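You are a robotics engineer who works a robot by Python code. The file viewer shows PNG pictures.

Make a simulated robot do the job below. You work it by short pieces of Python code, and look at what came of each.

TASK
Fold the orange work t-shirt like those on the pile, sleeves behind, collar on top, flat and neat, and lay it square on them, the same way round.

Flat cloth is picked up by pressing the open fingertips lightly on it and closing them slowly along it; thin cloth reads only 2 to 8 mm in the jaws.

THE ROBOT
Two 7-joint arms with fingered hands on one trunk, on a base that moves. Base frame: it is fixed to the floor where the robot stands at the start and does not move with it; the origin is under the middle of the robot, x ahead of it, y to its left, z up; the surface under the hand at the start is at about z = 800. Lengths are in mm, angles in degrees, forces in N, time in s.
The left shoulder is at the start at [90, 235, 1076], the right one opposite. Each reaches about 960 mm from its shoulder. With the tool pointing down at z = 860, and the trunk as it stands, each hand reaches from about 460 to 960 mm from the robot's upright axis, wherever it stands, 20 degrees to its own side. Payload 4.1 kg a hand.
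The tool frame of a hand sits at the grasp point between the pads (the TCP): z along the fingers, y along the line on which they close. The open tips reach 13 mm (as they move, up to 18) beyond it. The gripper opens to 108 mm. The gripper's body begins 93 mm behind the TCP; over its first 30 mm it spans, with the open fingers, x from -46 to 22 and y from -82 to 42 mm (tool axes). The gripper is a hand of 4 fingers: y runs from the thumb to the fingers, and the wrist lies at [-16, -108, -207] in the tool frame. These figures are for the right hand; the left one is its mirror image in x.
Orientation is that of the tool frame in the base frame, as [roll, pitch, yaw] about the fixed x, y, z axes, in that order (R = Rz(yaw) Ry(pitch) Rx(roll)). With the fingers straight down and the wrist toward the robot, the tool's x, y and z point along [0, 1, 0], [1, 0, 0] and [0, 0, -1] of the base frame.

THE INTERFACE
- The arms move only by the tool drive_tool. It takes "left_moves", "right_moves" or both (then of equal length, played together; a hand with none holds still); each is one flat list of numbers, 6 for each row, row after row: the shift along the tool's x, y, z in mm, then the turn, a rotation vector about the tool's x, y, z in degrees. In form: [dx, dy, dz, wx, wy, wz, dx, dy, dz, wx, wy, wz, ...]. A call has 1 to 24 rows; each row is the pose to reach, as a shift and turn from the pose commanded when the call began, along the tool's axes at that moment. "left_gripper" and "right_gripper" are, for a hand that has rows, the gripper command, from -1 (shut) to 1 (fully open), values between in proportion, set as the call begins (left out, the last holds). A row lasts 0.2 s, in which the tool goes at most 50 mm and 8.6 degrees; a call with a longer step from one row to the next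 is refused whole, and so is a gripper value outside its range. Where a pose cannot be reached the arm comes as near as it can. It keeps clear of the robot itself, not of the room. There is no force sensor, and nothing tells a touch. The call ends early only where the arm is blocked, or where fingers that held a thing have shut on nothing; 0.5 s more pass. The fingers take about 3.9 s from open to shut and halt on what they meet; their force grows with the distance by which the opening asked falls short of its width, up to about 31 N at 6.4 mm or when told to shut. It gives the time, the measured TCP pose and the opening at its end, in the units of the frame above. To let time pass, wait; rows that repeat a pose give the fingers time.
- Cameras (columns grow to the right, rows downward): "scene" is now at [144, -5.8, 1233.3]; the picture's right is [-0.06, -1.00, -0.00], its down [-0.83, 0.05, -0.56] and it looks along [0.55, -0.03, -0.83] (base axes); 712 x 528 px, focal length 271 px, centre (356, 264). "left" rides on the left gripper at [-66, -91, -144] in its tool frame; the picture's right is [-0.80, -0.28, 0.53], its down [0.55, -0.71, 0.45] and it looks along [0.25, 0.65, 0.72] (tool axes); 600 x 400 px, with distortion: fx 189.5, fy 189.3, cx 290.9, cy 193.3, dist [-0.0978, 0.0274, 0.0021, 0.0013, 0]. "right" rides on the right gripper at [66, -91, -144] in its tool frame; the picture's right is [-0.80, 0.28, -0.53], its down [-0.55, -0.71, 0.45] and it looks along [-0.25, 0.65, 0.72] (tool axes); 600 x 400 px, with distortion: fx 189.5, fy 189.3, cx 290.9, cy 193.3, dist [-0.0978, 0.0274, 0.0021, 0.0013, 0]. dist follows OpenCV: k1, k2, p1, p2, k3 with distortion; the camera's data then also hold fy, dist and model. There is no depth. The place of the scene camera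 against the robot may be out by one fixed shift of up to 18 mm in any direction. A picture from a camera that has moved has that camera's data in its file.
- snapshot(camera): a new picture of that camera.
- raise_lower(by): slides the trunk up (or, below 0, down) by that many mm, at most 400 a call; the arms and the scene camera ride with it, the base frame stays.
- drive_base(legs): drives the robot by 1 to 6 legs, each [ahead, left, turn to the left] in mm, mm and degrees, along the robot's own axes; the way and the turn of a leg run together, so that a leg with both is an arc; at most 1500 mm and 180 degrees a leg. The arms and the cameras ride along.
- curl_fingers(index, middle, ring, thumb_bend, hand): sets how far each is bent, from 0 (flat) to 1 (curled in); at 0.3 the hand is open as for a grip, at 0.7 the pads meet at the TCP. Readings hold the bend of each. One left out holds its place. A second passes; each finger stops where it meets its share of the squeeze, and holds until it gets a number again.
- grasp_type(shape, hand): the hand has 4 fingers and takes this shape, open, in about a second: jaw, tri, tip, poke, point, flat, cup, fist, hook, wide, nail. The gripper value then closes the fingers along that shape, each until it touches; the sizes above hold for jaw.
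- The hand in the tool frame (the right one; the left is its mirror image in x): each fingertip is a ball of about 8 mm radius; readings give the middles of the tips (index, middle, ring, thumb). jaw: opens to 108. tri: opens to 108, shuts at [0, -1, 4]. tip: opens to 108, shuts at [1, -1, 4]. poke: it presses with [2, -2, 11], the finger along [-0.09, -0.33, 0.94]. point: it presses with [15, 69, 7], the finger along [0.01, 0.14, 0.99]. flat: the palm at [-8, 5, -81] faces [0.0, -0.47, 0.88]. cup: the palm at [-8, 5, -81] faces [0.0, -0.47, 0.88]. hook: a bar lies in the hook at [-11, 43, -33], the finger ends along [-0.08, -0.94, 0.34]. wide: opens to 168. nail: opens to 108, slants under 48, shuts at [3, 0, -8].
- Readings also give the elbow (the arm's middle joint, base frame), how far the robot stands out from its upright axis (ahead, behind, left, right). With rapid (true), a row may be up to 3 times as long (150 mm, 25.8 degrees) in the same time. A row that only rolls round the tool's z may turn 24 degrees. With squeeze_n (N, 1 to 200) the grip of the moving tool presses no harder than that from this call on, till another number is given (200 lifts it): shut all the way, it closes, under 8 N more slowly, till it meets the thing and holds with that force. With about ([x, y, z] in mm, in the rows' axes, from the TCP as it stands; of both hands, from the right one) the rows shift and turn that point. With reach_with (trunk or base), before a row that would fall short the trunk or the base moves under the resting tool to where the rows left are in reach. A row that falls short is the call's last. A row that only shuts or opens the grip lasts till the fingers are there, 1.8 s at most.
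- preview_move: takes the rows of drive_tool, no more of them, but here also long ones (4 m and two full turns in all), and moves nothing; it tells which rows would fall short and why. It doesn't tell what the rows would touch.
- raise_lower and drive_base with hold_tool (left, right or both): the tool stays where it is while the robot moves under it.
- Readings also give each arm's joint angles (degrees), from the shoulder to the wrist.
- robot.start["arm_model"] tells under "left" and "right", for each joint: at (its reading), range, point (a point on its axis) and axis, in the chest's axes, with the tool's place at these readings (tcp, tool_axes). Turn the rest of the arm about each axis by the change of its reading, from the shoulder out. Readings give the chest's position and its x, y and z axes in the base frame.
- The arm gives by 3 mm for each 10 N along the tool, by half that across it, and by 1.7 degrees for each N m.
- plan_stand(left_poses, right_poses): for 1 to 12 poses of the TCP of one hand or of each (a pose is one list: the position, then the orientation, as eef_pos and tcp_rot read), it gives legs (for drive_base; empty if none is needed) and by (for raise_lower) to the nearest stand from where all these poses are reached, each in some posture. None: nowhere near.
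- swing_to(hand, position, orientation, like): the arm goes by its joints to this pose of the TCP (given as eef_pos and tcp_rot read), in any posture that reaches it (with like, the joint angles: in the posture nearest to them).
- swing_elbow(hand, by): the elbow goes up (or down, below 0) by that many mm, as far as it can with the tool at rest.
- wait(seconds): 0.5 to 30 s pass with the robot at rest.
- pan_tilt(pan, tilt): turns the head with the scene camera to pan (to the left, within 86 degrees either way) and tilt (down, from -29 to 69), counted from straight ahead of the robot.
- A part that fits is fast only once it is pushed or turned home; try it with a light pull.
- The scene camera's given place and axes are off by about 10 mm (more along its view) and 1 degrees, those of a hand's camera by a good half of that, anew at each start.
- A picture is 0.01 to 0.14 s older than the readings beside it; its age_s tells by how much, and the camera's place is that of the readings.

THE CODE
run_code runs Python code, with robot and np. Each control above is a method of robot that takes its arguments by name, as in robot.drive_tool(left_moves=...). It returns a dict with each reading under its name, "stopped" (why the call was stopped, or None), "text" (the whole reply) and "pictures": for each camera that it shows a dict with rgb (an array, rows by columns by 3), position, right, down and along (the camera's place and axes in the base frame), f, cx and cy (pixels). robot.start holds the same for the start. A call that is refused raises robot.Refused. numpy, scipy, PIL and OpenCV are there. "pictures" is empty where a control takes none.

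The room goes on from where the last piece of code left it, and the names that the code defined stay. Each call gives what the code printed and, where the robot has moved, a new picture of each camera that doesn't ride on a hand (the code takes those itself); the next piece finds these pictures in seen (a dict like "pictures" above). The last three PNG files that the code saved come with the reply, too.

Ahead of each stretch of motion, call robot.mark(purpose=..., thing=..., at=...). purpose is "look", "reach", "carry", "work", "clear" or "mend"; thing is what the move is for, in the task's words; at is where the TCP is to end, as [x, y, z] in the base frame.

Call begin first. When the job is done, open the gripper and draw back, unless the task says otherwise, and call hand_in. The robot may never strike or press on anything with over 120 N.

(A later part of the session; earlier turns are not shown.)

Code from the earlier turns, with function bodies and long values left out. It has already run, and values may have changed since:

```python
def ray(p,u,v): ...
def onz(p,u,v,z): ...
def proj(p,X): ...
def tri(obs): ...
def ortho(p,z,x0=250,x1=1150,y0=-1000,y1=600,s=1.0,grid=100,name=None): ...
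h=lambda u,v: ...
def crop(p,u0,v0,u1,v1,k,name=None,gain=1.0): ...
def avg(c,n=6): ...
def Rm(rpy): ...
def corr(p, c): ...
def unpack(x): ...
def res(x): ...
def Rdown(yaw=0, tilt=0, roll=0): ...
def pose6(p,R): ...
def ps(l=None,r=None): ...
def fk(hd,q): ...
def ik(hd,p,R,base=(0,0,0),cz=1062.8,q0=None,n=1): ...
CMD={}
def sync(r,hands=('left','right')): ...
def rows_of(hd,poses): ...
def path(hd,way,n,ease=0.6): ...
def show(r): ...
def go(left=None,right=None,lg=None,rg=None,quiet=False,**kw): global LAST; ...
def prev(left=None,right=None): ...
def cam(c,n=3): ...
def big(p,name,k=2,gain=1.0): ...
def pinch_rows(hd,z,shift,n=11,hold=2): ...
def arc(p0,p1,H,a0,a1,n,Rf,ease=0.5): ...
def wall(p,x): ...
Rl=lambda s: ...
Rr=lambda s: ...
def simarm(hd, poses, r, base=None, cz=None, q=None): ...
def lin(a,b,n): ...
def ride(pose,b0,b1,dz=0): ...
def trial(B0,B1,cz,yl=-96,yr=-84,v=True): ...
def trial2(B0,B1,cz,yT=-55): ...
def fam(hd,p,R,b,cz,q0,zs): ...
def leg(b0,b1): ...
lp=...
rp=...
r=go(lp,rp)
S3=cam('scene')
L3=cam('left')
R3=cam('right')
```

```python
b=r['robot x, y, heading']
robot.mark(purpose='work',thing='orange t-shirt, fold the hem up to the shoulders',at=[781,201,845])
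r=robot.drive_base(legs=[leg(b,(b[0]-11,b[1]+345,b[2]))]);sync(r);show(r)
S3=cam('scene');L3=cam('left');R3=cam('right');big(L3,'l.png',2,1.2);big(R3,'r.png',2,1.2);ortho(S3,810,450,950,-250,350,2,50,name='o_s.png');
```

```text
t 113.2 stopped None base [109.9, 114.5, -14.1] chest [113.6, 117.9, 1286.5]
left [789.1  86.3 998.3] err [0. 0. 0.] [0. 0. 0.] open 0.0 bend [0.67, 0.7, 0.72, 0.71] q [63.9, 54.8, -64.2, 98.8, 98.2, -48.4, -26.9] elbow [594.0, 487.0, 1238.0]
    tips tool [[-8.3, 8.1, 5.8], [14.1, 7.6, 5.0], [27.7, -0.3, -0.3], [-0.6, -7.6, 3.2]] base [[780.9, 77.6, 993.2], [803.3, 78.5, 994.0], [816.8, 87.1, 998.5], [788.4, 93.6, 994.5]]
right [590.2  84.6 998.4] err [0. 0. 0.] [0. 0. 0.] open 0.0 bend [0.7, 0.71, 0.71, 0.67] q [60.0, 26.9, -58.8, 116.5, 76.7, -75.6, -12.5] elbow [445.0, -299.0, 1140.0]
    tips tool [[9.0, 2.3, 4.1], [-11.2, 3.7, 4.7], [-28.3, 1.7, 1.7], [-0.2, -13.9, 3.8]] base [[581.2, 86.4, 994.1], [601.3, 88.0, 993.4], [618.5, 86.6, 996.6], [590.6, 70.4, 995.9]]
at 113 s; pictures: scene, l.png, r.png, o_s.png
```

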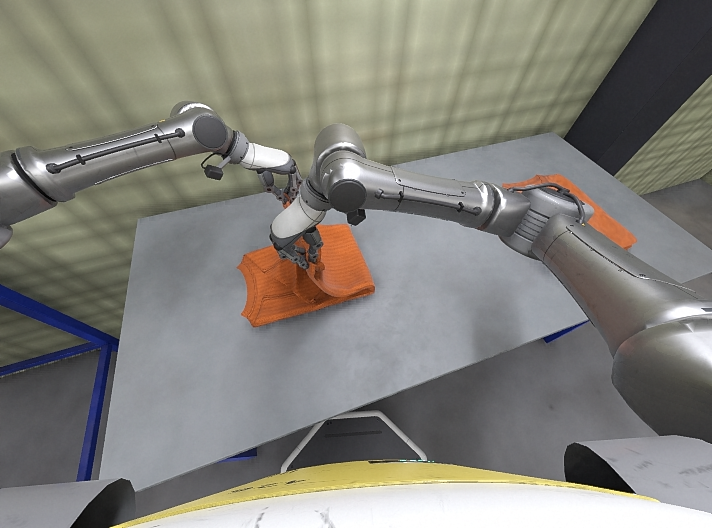

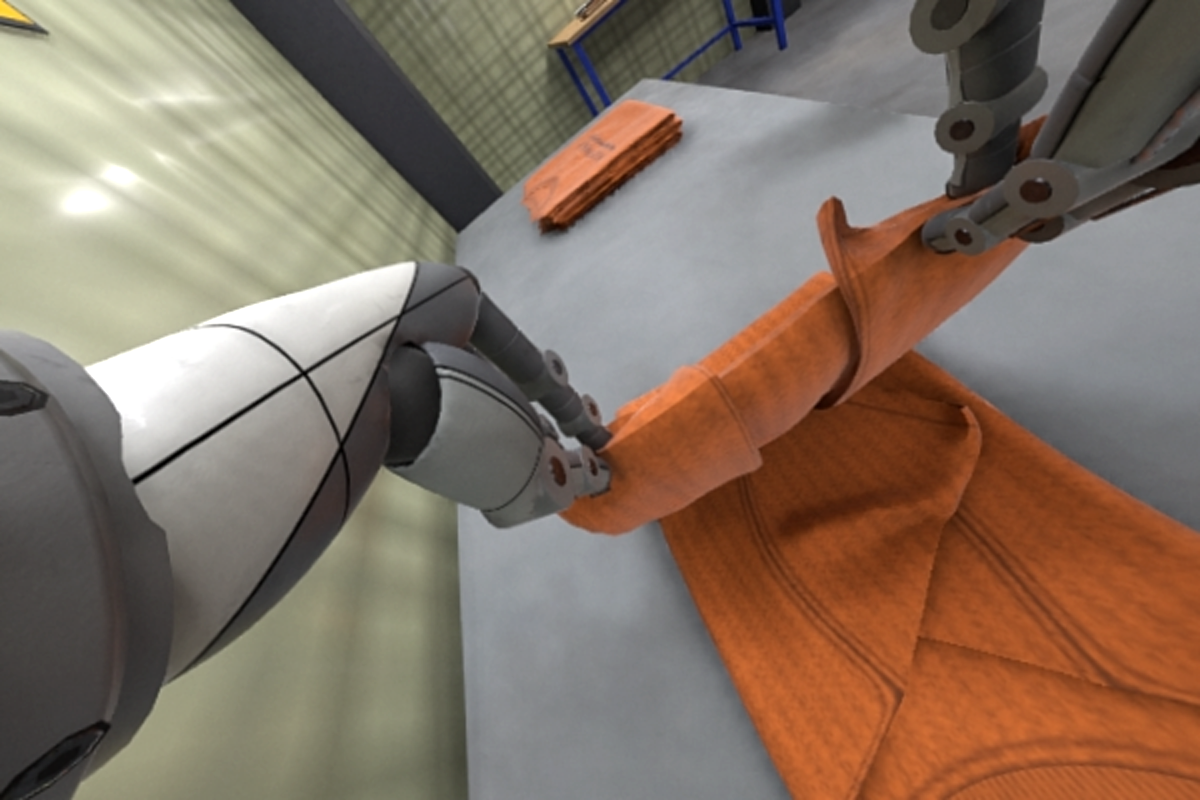

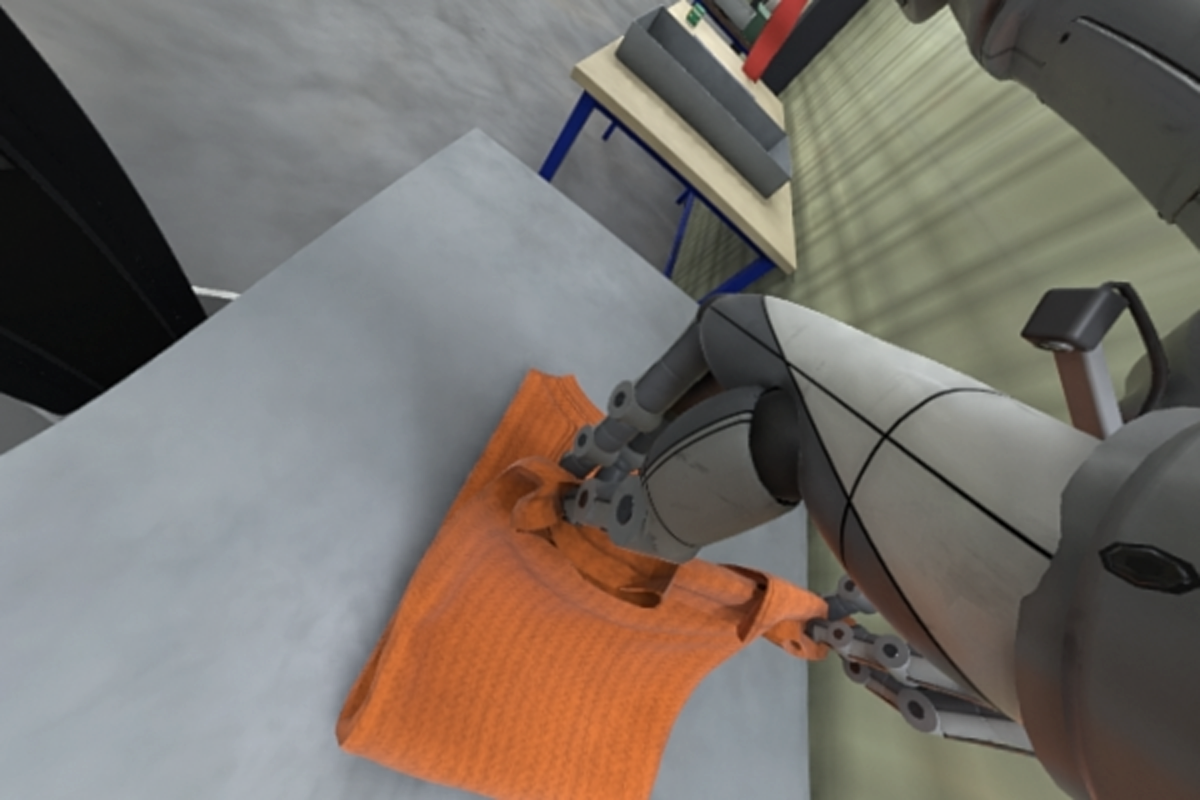

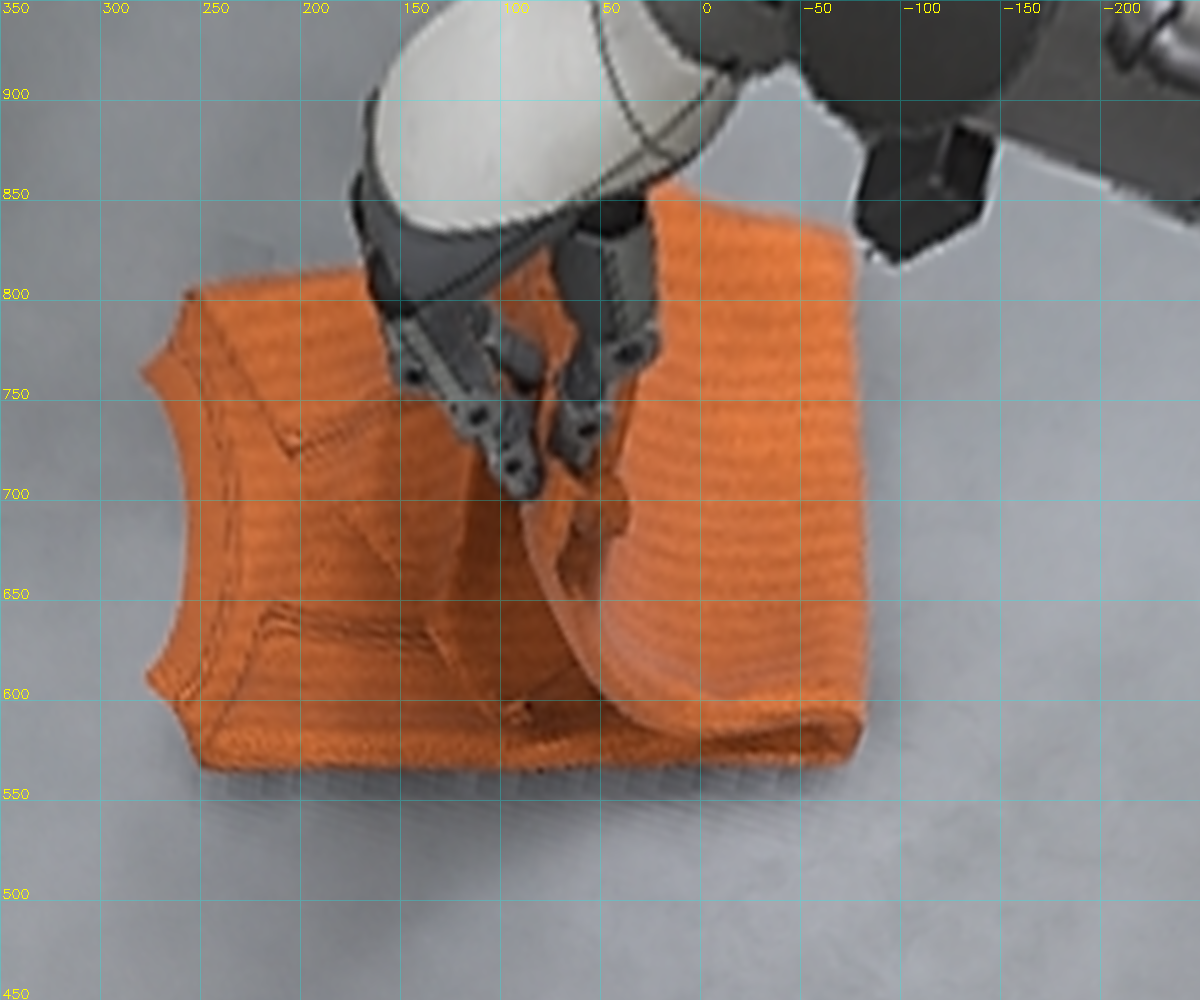

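```python
lp=path('left',[([786,140,940],Rdown(-89,7)),([783,178,880],Rdown(-89,9)),([782,193,843],Rdown(-89,10))],12,0.6)
rp=path('right',[([587,138,940],Rdown(91,-7)),([585,175,880],Rdown(91,-9)),([584,190,843],Rdown(91,-10))],12,0.6)
sl,sr=simarm('left',lp,r),simarm('right',rp,r);print(sl[-1],sr[-1])
if 'every row is in reach' in prev(lp,rp) and min(o[2][2] for o in sl+sr)>950:
    r=go(lp,rp)
    if r['stopped']: sync(r)
    S3=cam('scene');L3=cam('left');R3=cam('right');big(L3,'l.png',2,1.2);big(R3,'r.png',2,1.2);ortho(S3,815,450,950,-250,350,2,50,name='o_s.png');
```

```text
(array([ 44.4,  55.8, -58.7,  87.4, 109.3, -43.7, -58. ]), np.float64(0.0018878838795580483), array([ 542. ,  530.7, 1153.4]), array([ 795.7,  335.8, 1028.1])) (array([ 55. ,   7.9, -74.6,  94.4,  60.6, -67. , -14. ]), np.float64(0.0004251047290723973), array([ 444.6, -185.7, 1072.1]), array([ 601.5,  119.6, 1065.5]))
every row is in reach
left fingertips at the last pose, as now bent (base frame): [[773.0, 183.0, 838.0], [796.0, 185.0, 839.0], [810.0, 193.0, 843.0], [781.0, 200.0, 839.0]]
right fingertips at the last pose, as now bent (base frame): [[575.0, 191.0, 839.0], [595.0, 193.0, 837.0], [612.0, 191.0, 842.0], [584.0, 175.0, 842.0]]
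t 116.8 stopped None base [109.9, 114.5, -14.1] chest [113.2, 119.4, 1285.9]
left [781.8 192.9 842.8] err [-0.2 -0.1 -0.2] [ 0.2 -0.2  0.2] open 0.0 bend [0.67, 0.7, 0.72, 0.71] q [44.7, 56.0, -58.9, 89.2, 107.3, -42.8, -55.6] elbow [540.0, 536.0, 1154.0]
    tips tool [[-8.3, 8.1, 5.8], [14.1, 7.6, 5.0], [27.7, -0.3, -0.3], [-0.5, -6.8, 3.1]] base [[773.7, 183.8, 838.4], [796.1, 184.9, 839.2], [809.5, 193.8, 843.1], [781.2, 199.1, 838.6]]
right [583.8 190.3 843.1] err [-0.2  0.3  0.1] [0.1 0.  0.1] open 0.0 bend [0.7, 0.71, 0.71, 0.67] q [54.9, 8.9, -74.4, 96.1, 60.1, -67.3, -13.5] elbow [443.0, -188.0, 1071.0]
    tips tool [[9.0, 2.3, 4.1], [-11.2, 3.7, 4.7], [-28.3, 1.7, 1.7], [-0.2, -13.9, 3.8]] base [[574.8, 191.7, 838.7], [594.9, 193.4, 837.8], [612.1, 192.2, 841.1], [584.3, 176.0, 841.7]]
at 117 s; pictures: scene, l.png, r.png, o_s.png
```

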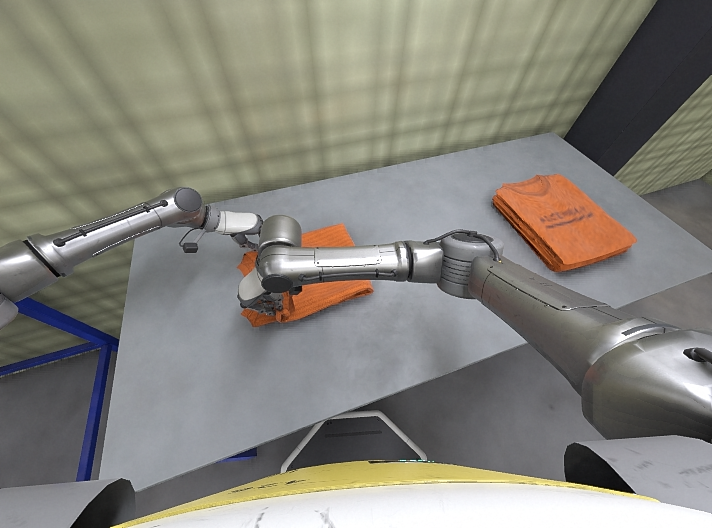

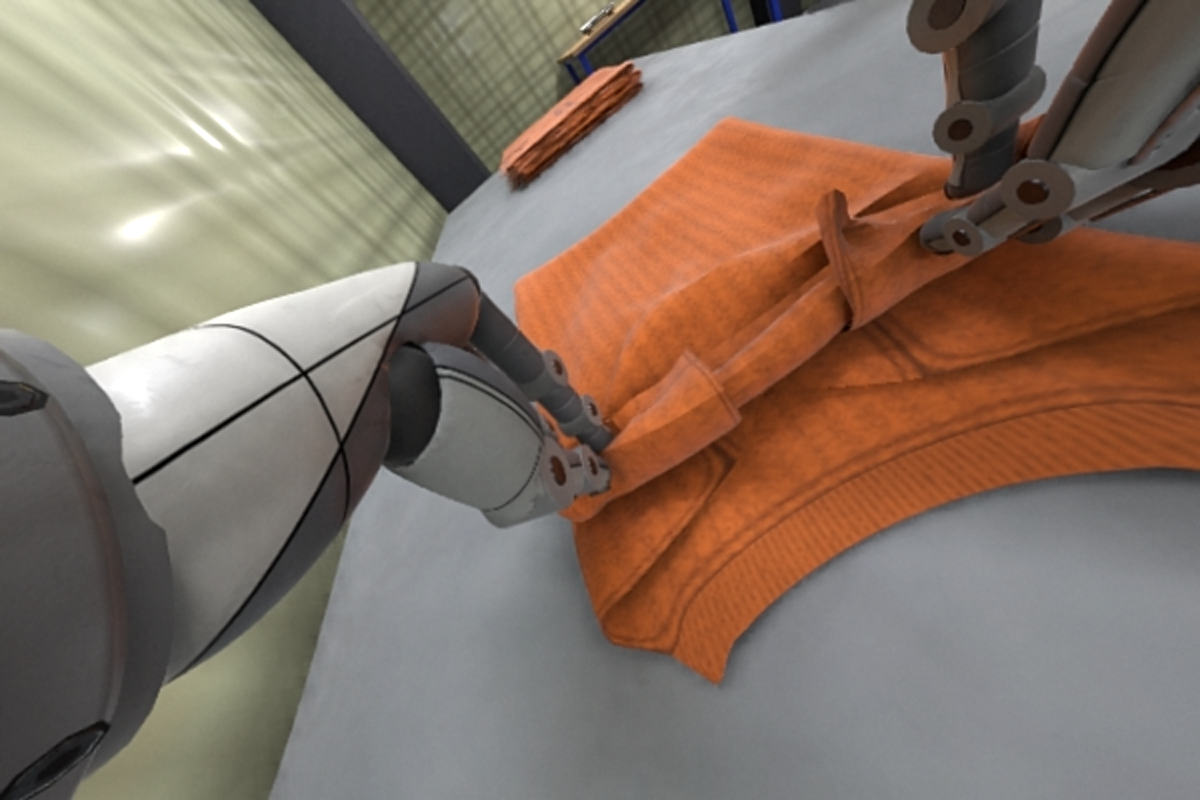

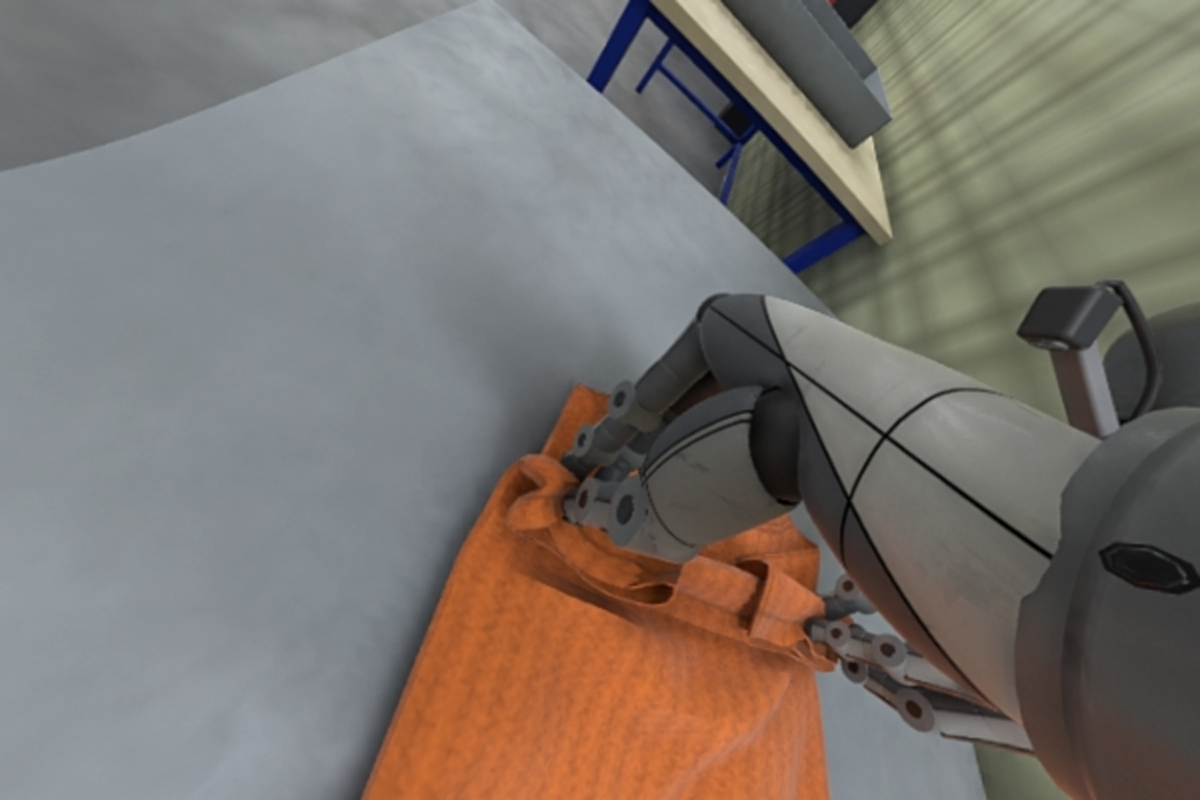

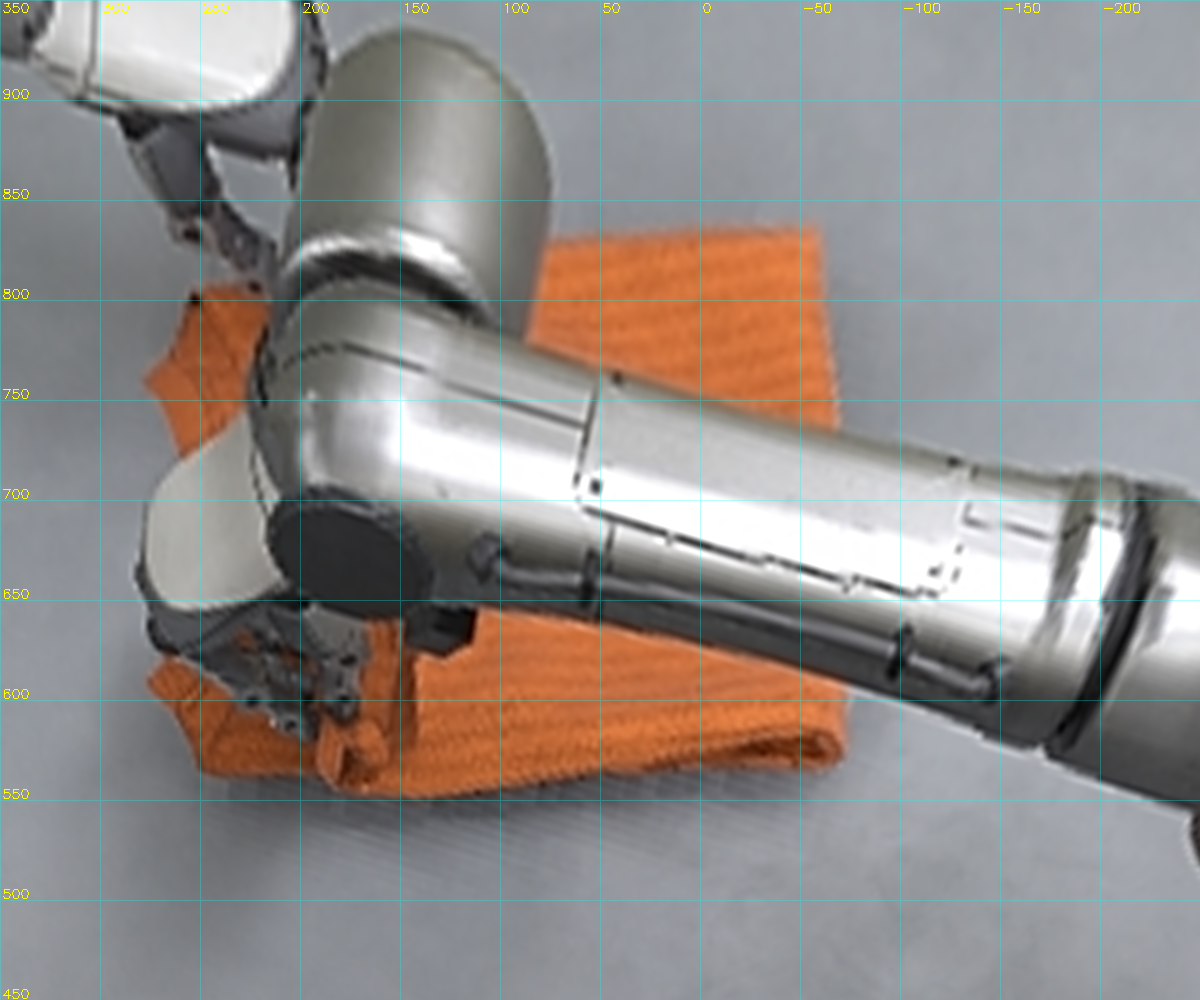

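```python
robot.mark(purpose='clear',thing='orange t-shirt, hem',at=[780,255,900])
lp=path('left',[([781,205,840],Rdown(-89,7)),([778,243,840],Rdown(-89,3)),([780,255,900],Rdown(-89,0))],11,0.7)
rp=path('right',[([585,202,840],Rdown(91,-7)),([589,243,840],Rdown(88,-3)),([589,252,900],Rdown(80,0))],11,0.7)
lp=[CMD['left']]+lp;rp=[CMD['right']]+rp
sl,sr=simarm('left',lp,r),simarm('right',rp,r);print(sl[-1],sr[-1])
if 'every row is in reach' in prev(lp,rp) and min(o[2][2] for o in sl+sr)>950:
    r=go(lp,rp,lg=-0.3,rg=-0.3)
    if r['stopped']: sync(r)
    S3=cam('scene');L3=cam('left');R3=cam('right');big(L3,'l.png',2,1.2);big(R3,'r.png',2,1.2);ortho(S3,815,450,950,-250,350,2,50,name='o_s.png');
```

```text
(array([ 49.2,  65.4, -61.4,  96.2, 104.1, -49.5, -47.5]), np.float64(0.0006120296341560659), array([ 537.3,  566.2, 1212. ]), array([ 794.3,  363.5, 1107. ])) (array([ 52.8,   4.1, -69.3,  97.7,  52.2, -64.8,  -0.6]), np.float64(0.0008052906157768367), array([ 437.8, -162.7, 1058.7]), array([ 586.2,  142.5, 1106.9]))
every row is in reach
left fingertips at the last pose, as now bent (base frame): [[771.0, 246.0, 894.0], [794.0, 248.0, 895.0], [808.0, 255.0, 900.0], [779.0, 261.0, 897.0]]
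right fingertips at the last pose, as now bent (base frame): [[580.0, 255.0, 896.0], [600.0, 254.0, 895.0], [616.0, 248.0, 899.0], [586.0, 238.0, 896.0]]
t 120.5 stopped None base [109.9, 114.5, -14.1] chest [113.1, 119.8, 1285.6]
left [779.7 254.7 900.3] err [-0.3 -0.3  0.3] [-0.3 -0.1 -0. ] open 38.6 bend [0.56, 0.56, 0.56, 0.56] q [49.6, 65.6, -61.5, 97.4, 103.5, -48.9, -46.3] elbow [535.0, 571.0, 1213.0]
    tips tool [[-8.5, 26.8, 3.2], [9.8, 25.7, 3.5], [28.7, 26.2, -0.4], [1.5, -28.0, 3.7]] base [[771.7, 227.7, 897.2], [790.0, 229.2, 897.0], [808.9, 229.0, 900.9], [780.7, 282.7, 896.5]]
right [588.9 252.1 900.2] err [-0.1  0.1  0.2] [-0.  -0.2  0. ] open 38.0 bend [0.56, 0.56, 0.56, 0.56] q [52.8, 5.1, -69.3, 99.4, 51.6, -65.2, 0.1] elbow [436.0, -165.0, 1057.0]
    tips tool [[8.9, 27.5, 4.0], [-10.4, 27.2, 4.8], [-28.3, 27.2, 0.4], [-1.9, -26.4, 3.4]] base [[584.9, 280.7, 896.2], [603.9, 277.1, 895.4], [621.5, 274.0, 899.9], [586.2, 225.8, 896.8]]
at 121 s; pictures: scene, l.png, r.png, o_s.png
```

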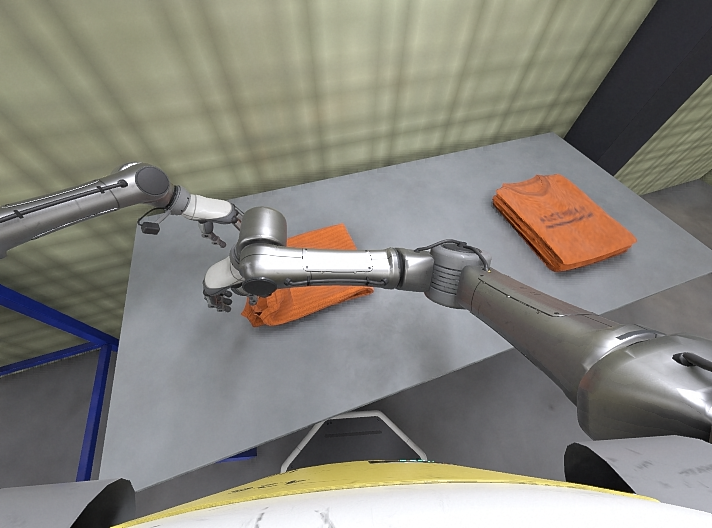

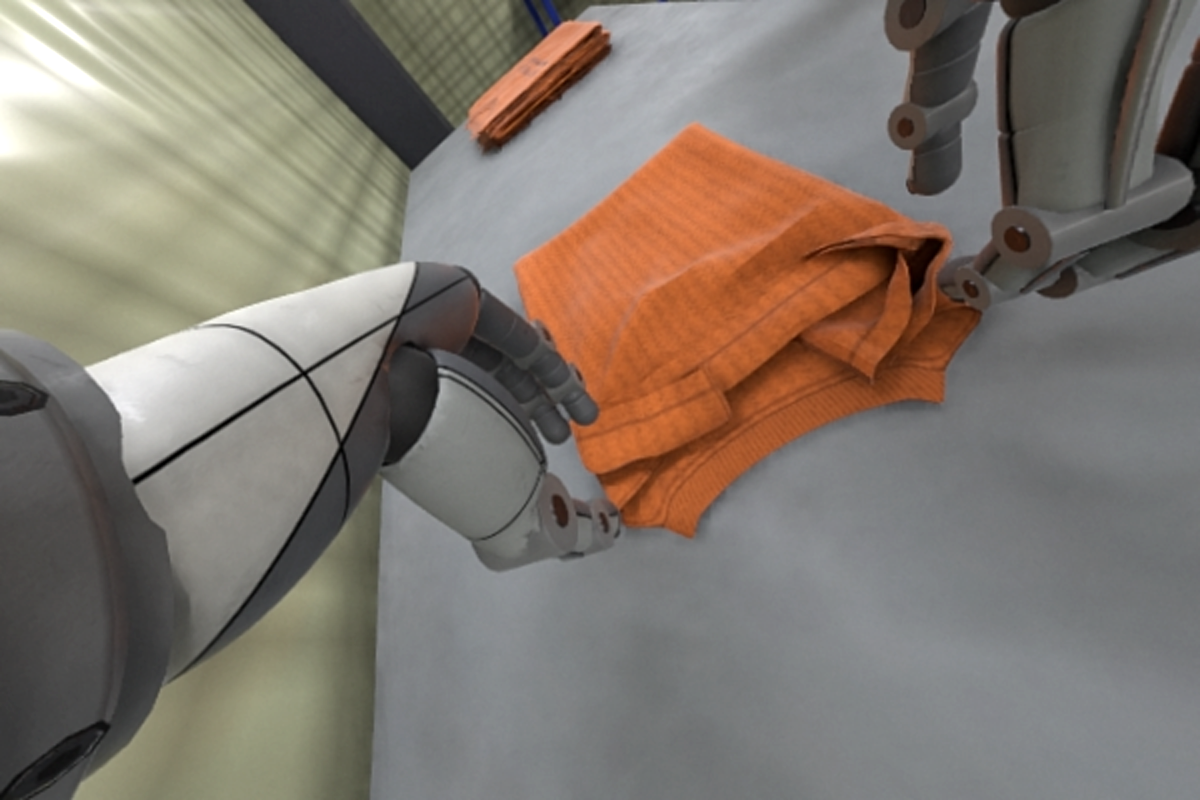

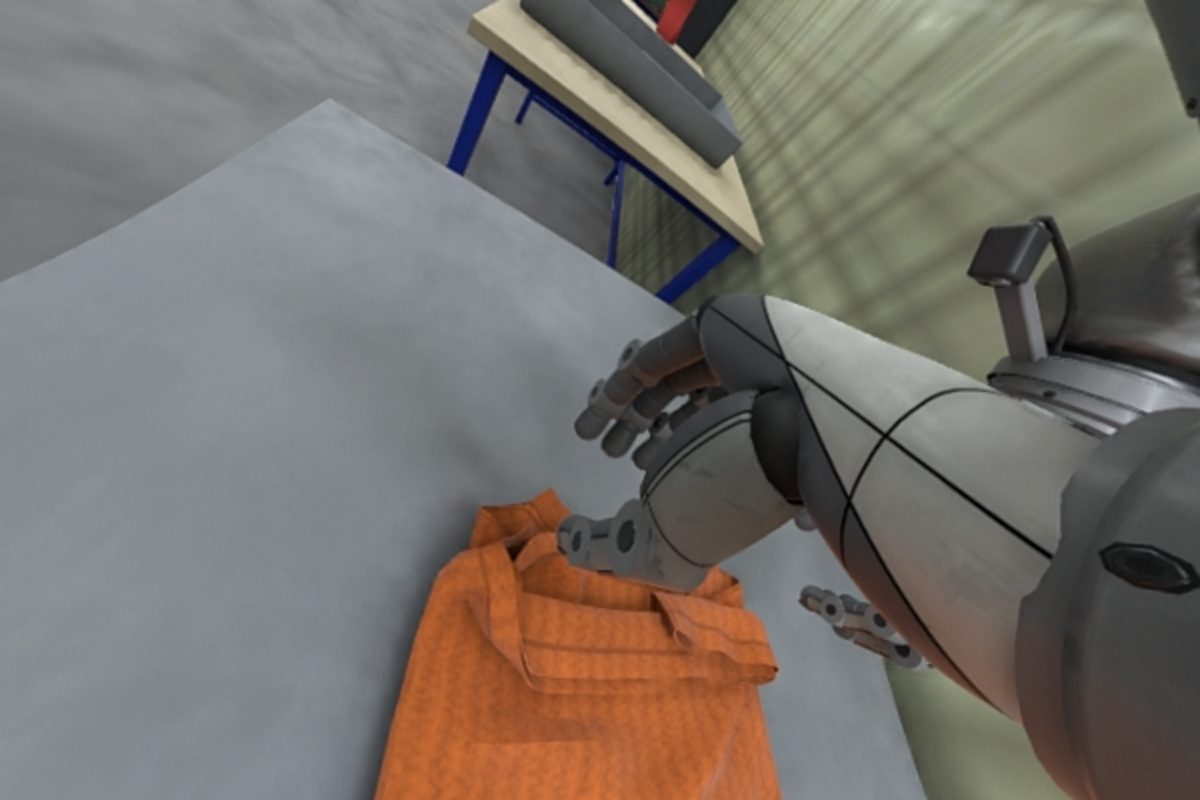

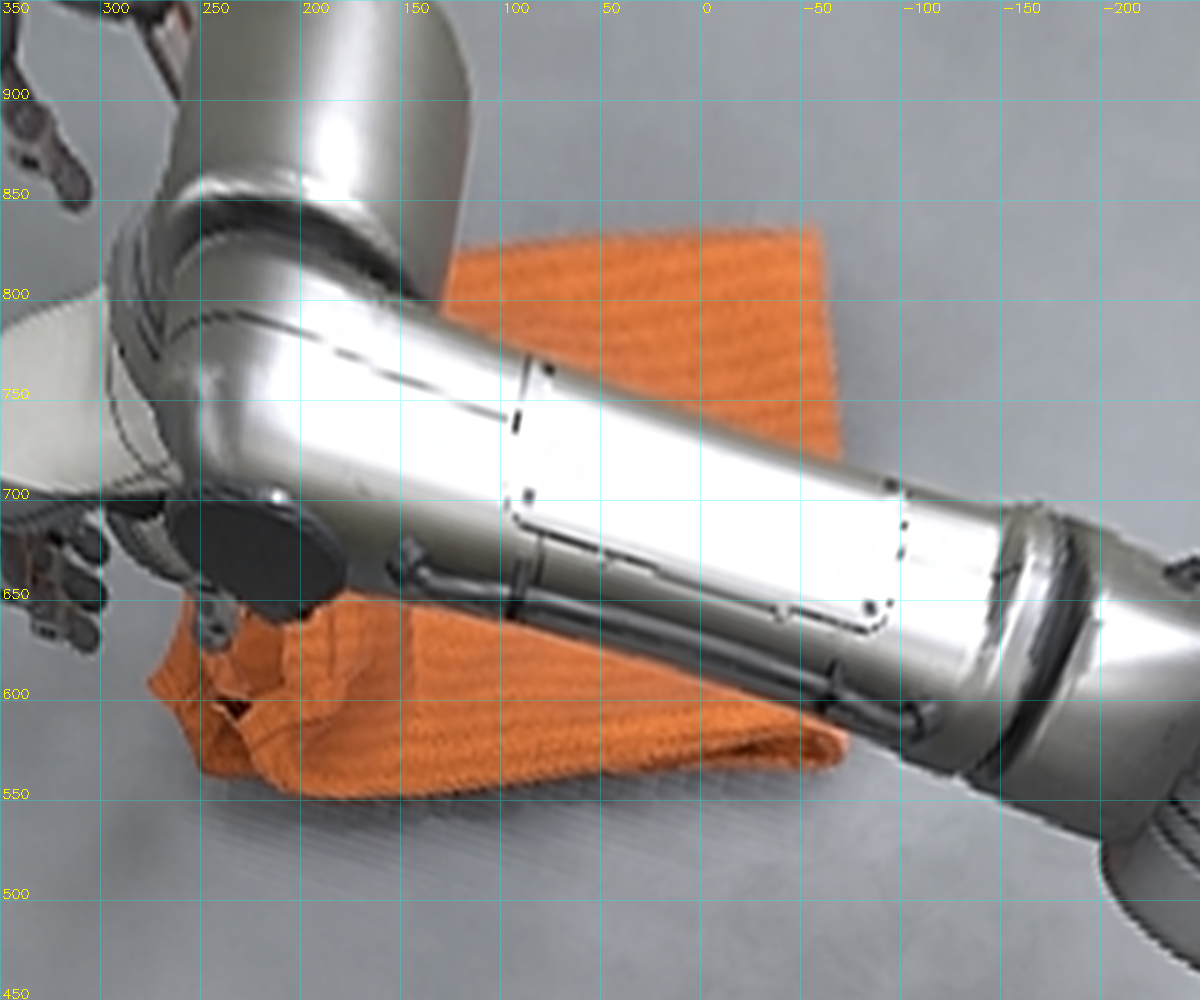

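```python
ortho(L3,822,520,860,60,320,3.4,50,name='o_l.png');ortho(R3,822,520,860,60,320,3.4,50,name='o_r.png');crop(L3,270,80,500,280,6,'c1.png',1.3);
print('flap corner far',tri([(L3,*h(706,370)),(R3,*h(690,649))]), 'flap crease',tri([(L3,*h(730,420)),(R3,*h(655,594))]))
print('collar near',tri([(L3,*h(944,402)),(R3,*h(552,489))]))
```

```text
flap corner far (array([712. , 199.3, 835.4]), [7.0, 7.0]) flap crease (array([713.4, 229. , 805.6]), [0.7, 0.7])
collar near (array([615.7, 281.3, 803.2]), [1.4, 1.4])
at 121 s; pictures: o_l.png, o_r.png, c1.png
```

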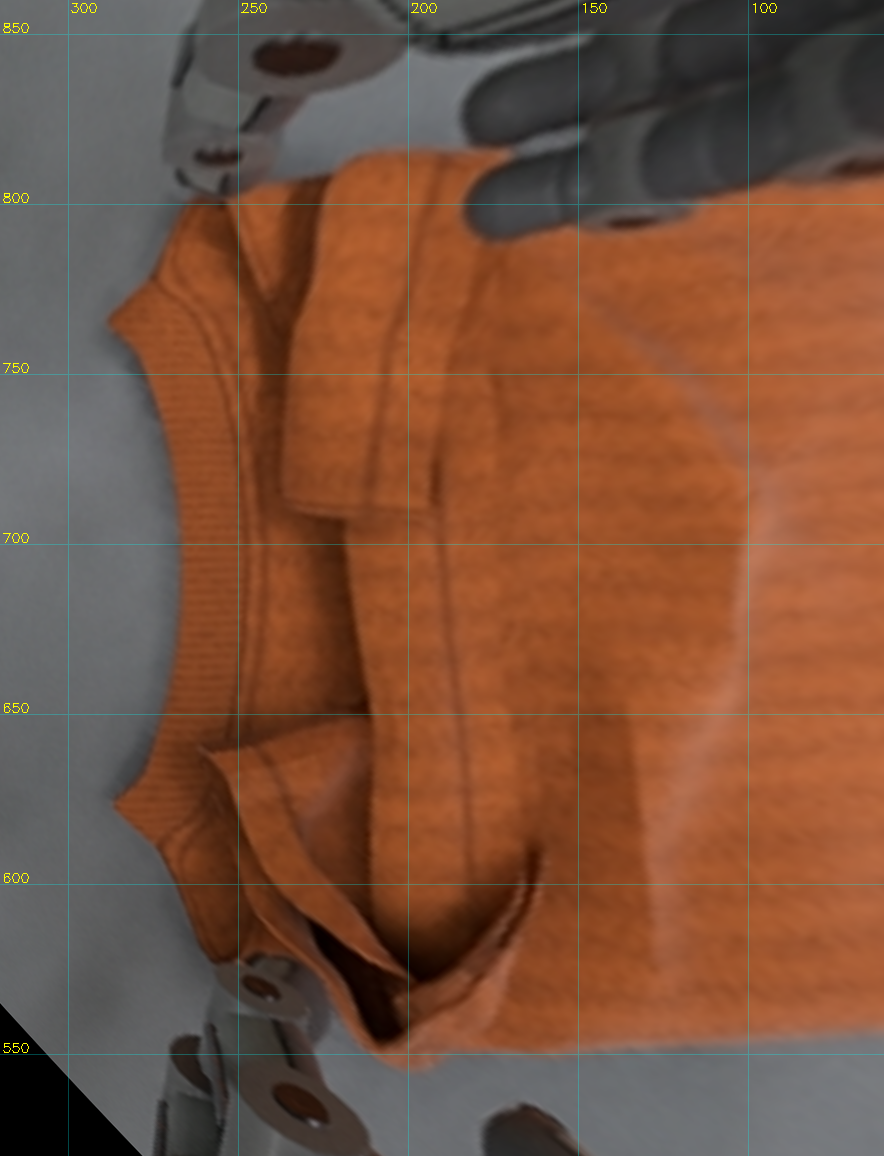

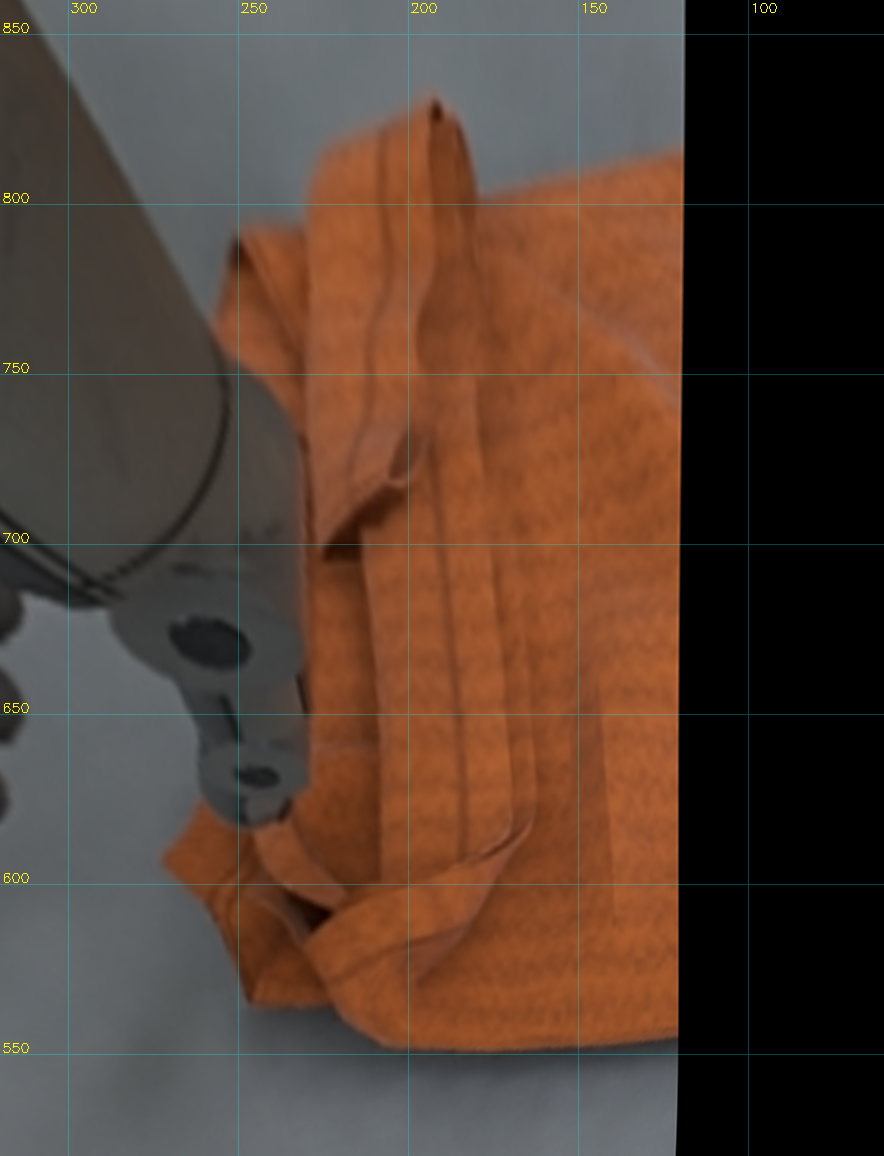

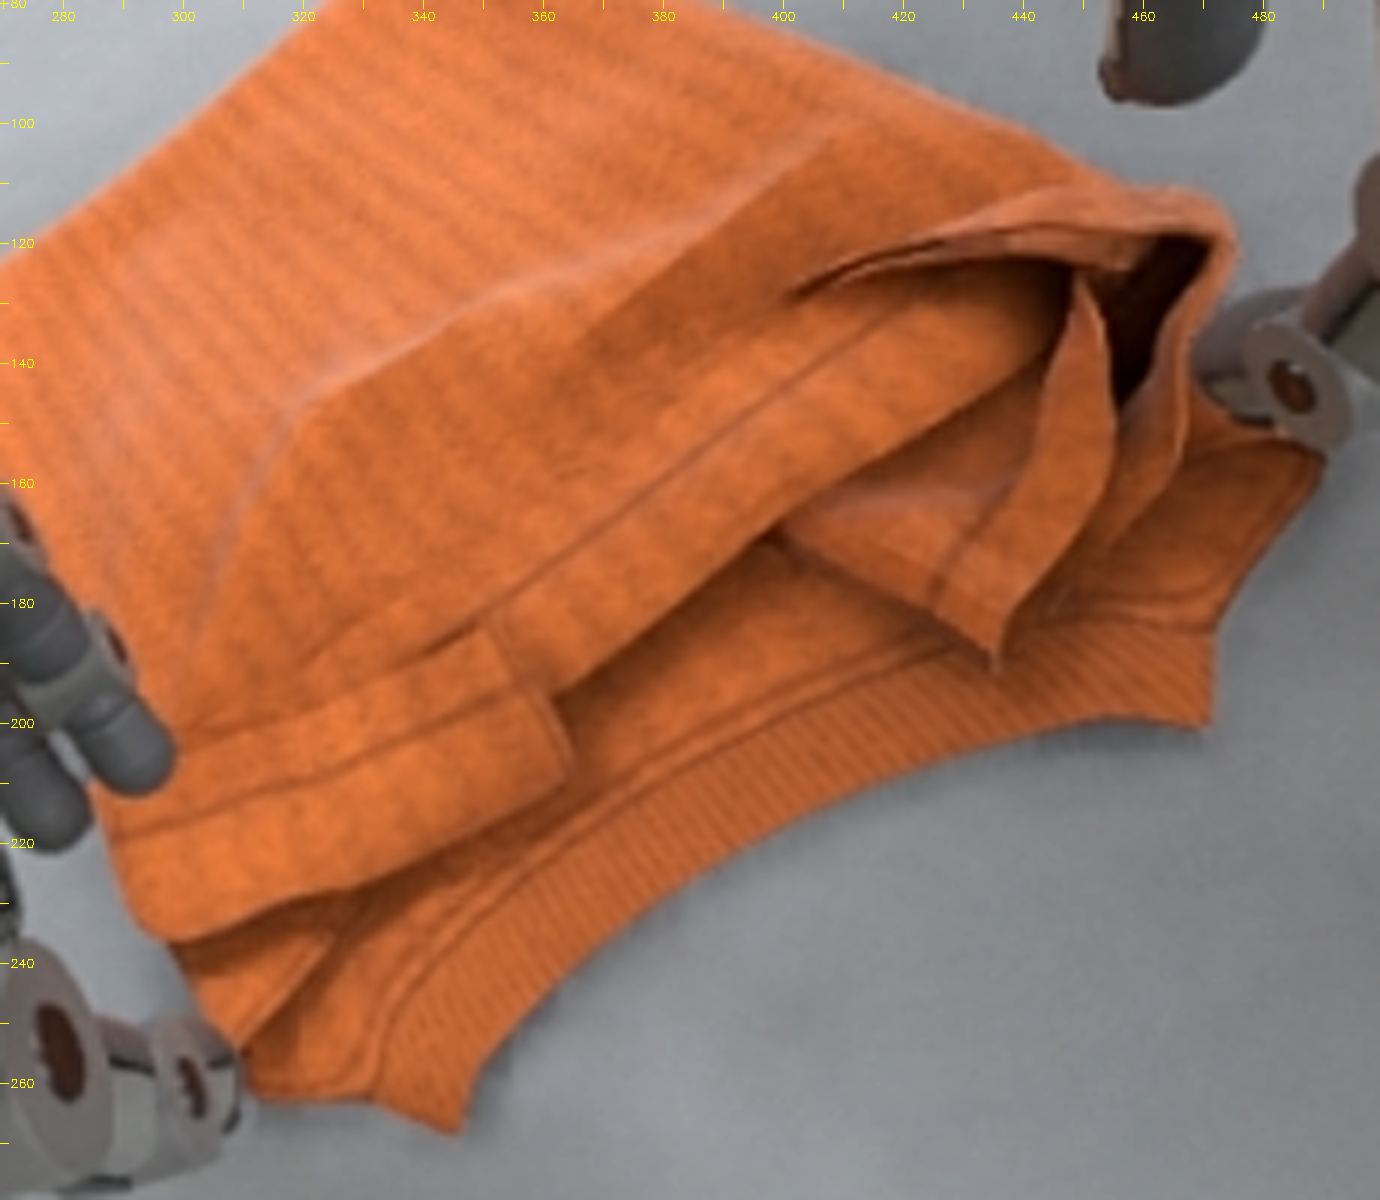

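```python
robot.mark(purpose='mend',thing='orange t-shirt, brush the hem edge flat',at=[760,275,860])
lp=path('left',[([765,190,885],Rdown(-89,-4)),([758,160,862],Rdown(-89,-10)),([758,172,841],Rdown(-89,-12))],8,0.6)
rp=path('right',[([598,170,885],Rdown(84,-4)),([600,122,862],Rdown(88,-10)),([600,130,841],Rdown(88,-12))],8,0.6)
C0=dict(CMD);CMD['left']=lp[-1];CMD['right']=rp[-1]
lp2=path('left',[([758,195,838],Rdown(-89,-12)),([758,235,835],Rdown(-89,-12)),([758,285,833],Rdown(-89,-12)),([760,300,870],Rdown(-89,-8))],13,0.4)
rp2=path('right',[([600,150,838],Rdown(88,-12)),([600,190,835],Rdown(88,-12)),([600,240,833],Rdown(88,-12)),([598,255,870],Rdown(84,-8))],13,0.4)
CMD.update(C0)
sl,sr=simarm('left',lp+lp2,r),simarm('right',rp+rp2,r);print(sl[-1],sr[-1])
if 'every row is in reach' in prev(lp+lp2,rp+rp2) and min(o[2][2] for o in sl+sr)>950:
    r=go(lp+lp2,rp+rp2)
    if r['stopped']: sync(r)
    S3=cam('scene');L3=cam('left');R3=cam('right');big(L3,'l.png',2,1.2);big(R3,'r.png',2,1.2);ortho(L3,815,520,860,60,320,3.4,50,name='o_l.png');
```

```text
(array([ 48.7,  68.2, -66.8,  99.3,  97.3, -49.3, -43.5]), np.float64(0.001225813163774232), array([ 527.4,  579.6, 1219.1]), array([ 774.8,  378.6, 1090.1])) (array([ 56.8,  -0.2, -72.1,  88.4,  56.5, -67.4,  -5.8]), np.float64(0.0011214851945254617), array([ 451.8, -130.8, 1075.6]), array([ 606. ,  175.3, 1089.9]))
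every row is in reach
left fingertips at the last pose, as now bent (base frame): [[752.0, 274.0, 862.0], [770.0, 274.0, 862.0], [788.0, 273.0, 866.0], [761.0, 328.0, 871.0]]
right fingertips at the last pose, as now bent (base frame): [[592.0, 281.0, 862.0], [610.0, 279.0, 861.0], [628.0, 278.0, 866.0], [597.0, 227.0, 871.0]]
t 126.0 stopped None base [109.9, 114.5, -14.1] chest [113.2, 120.0, 1286.5]
left [759.6 299.3 870.6] err [-0.4 -0.7  0.6] [-0.   0.2  0. ] open 38.6 bend [0.57, 0.56, 0.56, 0.56] q [50.6, 68.5, -69.0, 100.4, 97.2, -48.1, -42.0] elbow [528.0, 582.0, 1226.0]
    tips tool [[-8.5, 26.8, 3.2], [9.8, 25.7, 3.5], [28.7, 26.2, -0.4], [1.5, -28.0, 3.7]] base [[751.5, 273.1, 863.7], [769.8, 274.5, 863.5], [788.7, 273.8, 867.2], [760.6, 327.6, 870.8]]
right [597.4 254.5 870.3] err [-0.6 -0.5  0.3] [ 0.2 -0.  -0. ] open 37.8 bend [0.56, 0.56, 0.56, 0.56] q [56.5, 1.0, -72.0, 90.3, 55.9, -67.7, -5.1] elbow [450.0, -135.0, 1074.0]
    tips tool [[8.9, 27.5, 4.0], [-10.4, 27.2, 4.8], [-28.3, 27.2, 0.4], [-1.9, -26.4, 3.4]] base [[591.3, 282.0, 862.6], [610.5, 279.6, 861.9], [628.4, 278.3, 866.2], [596.5, 227.8, 870.5]]
at 126 s; pictures: scene, l.png, r.png, o_l.png
```

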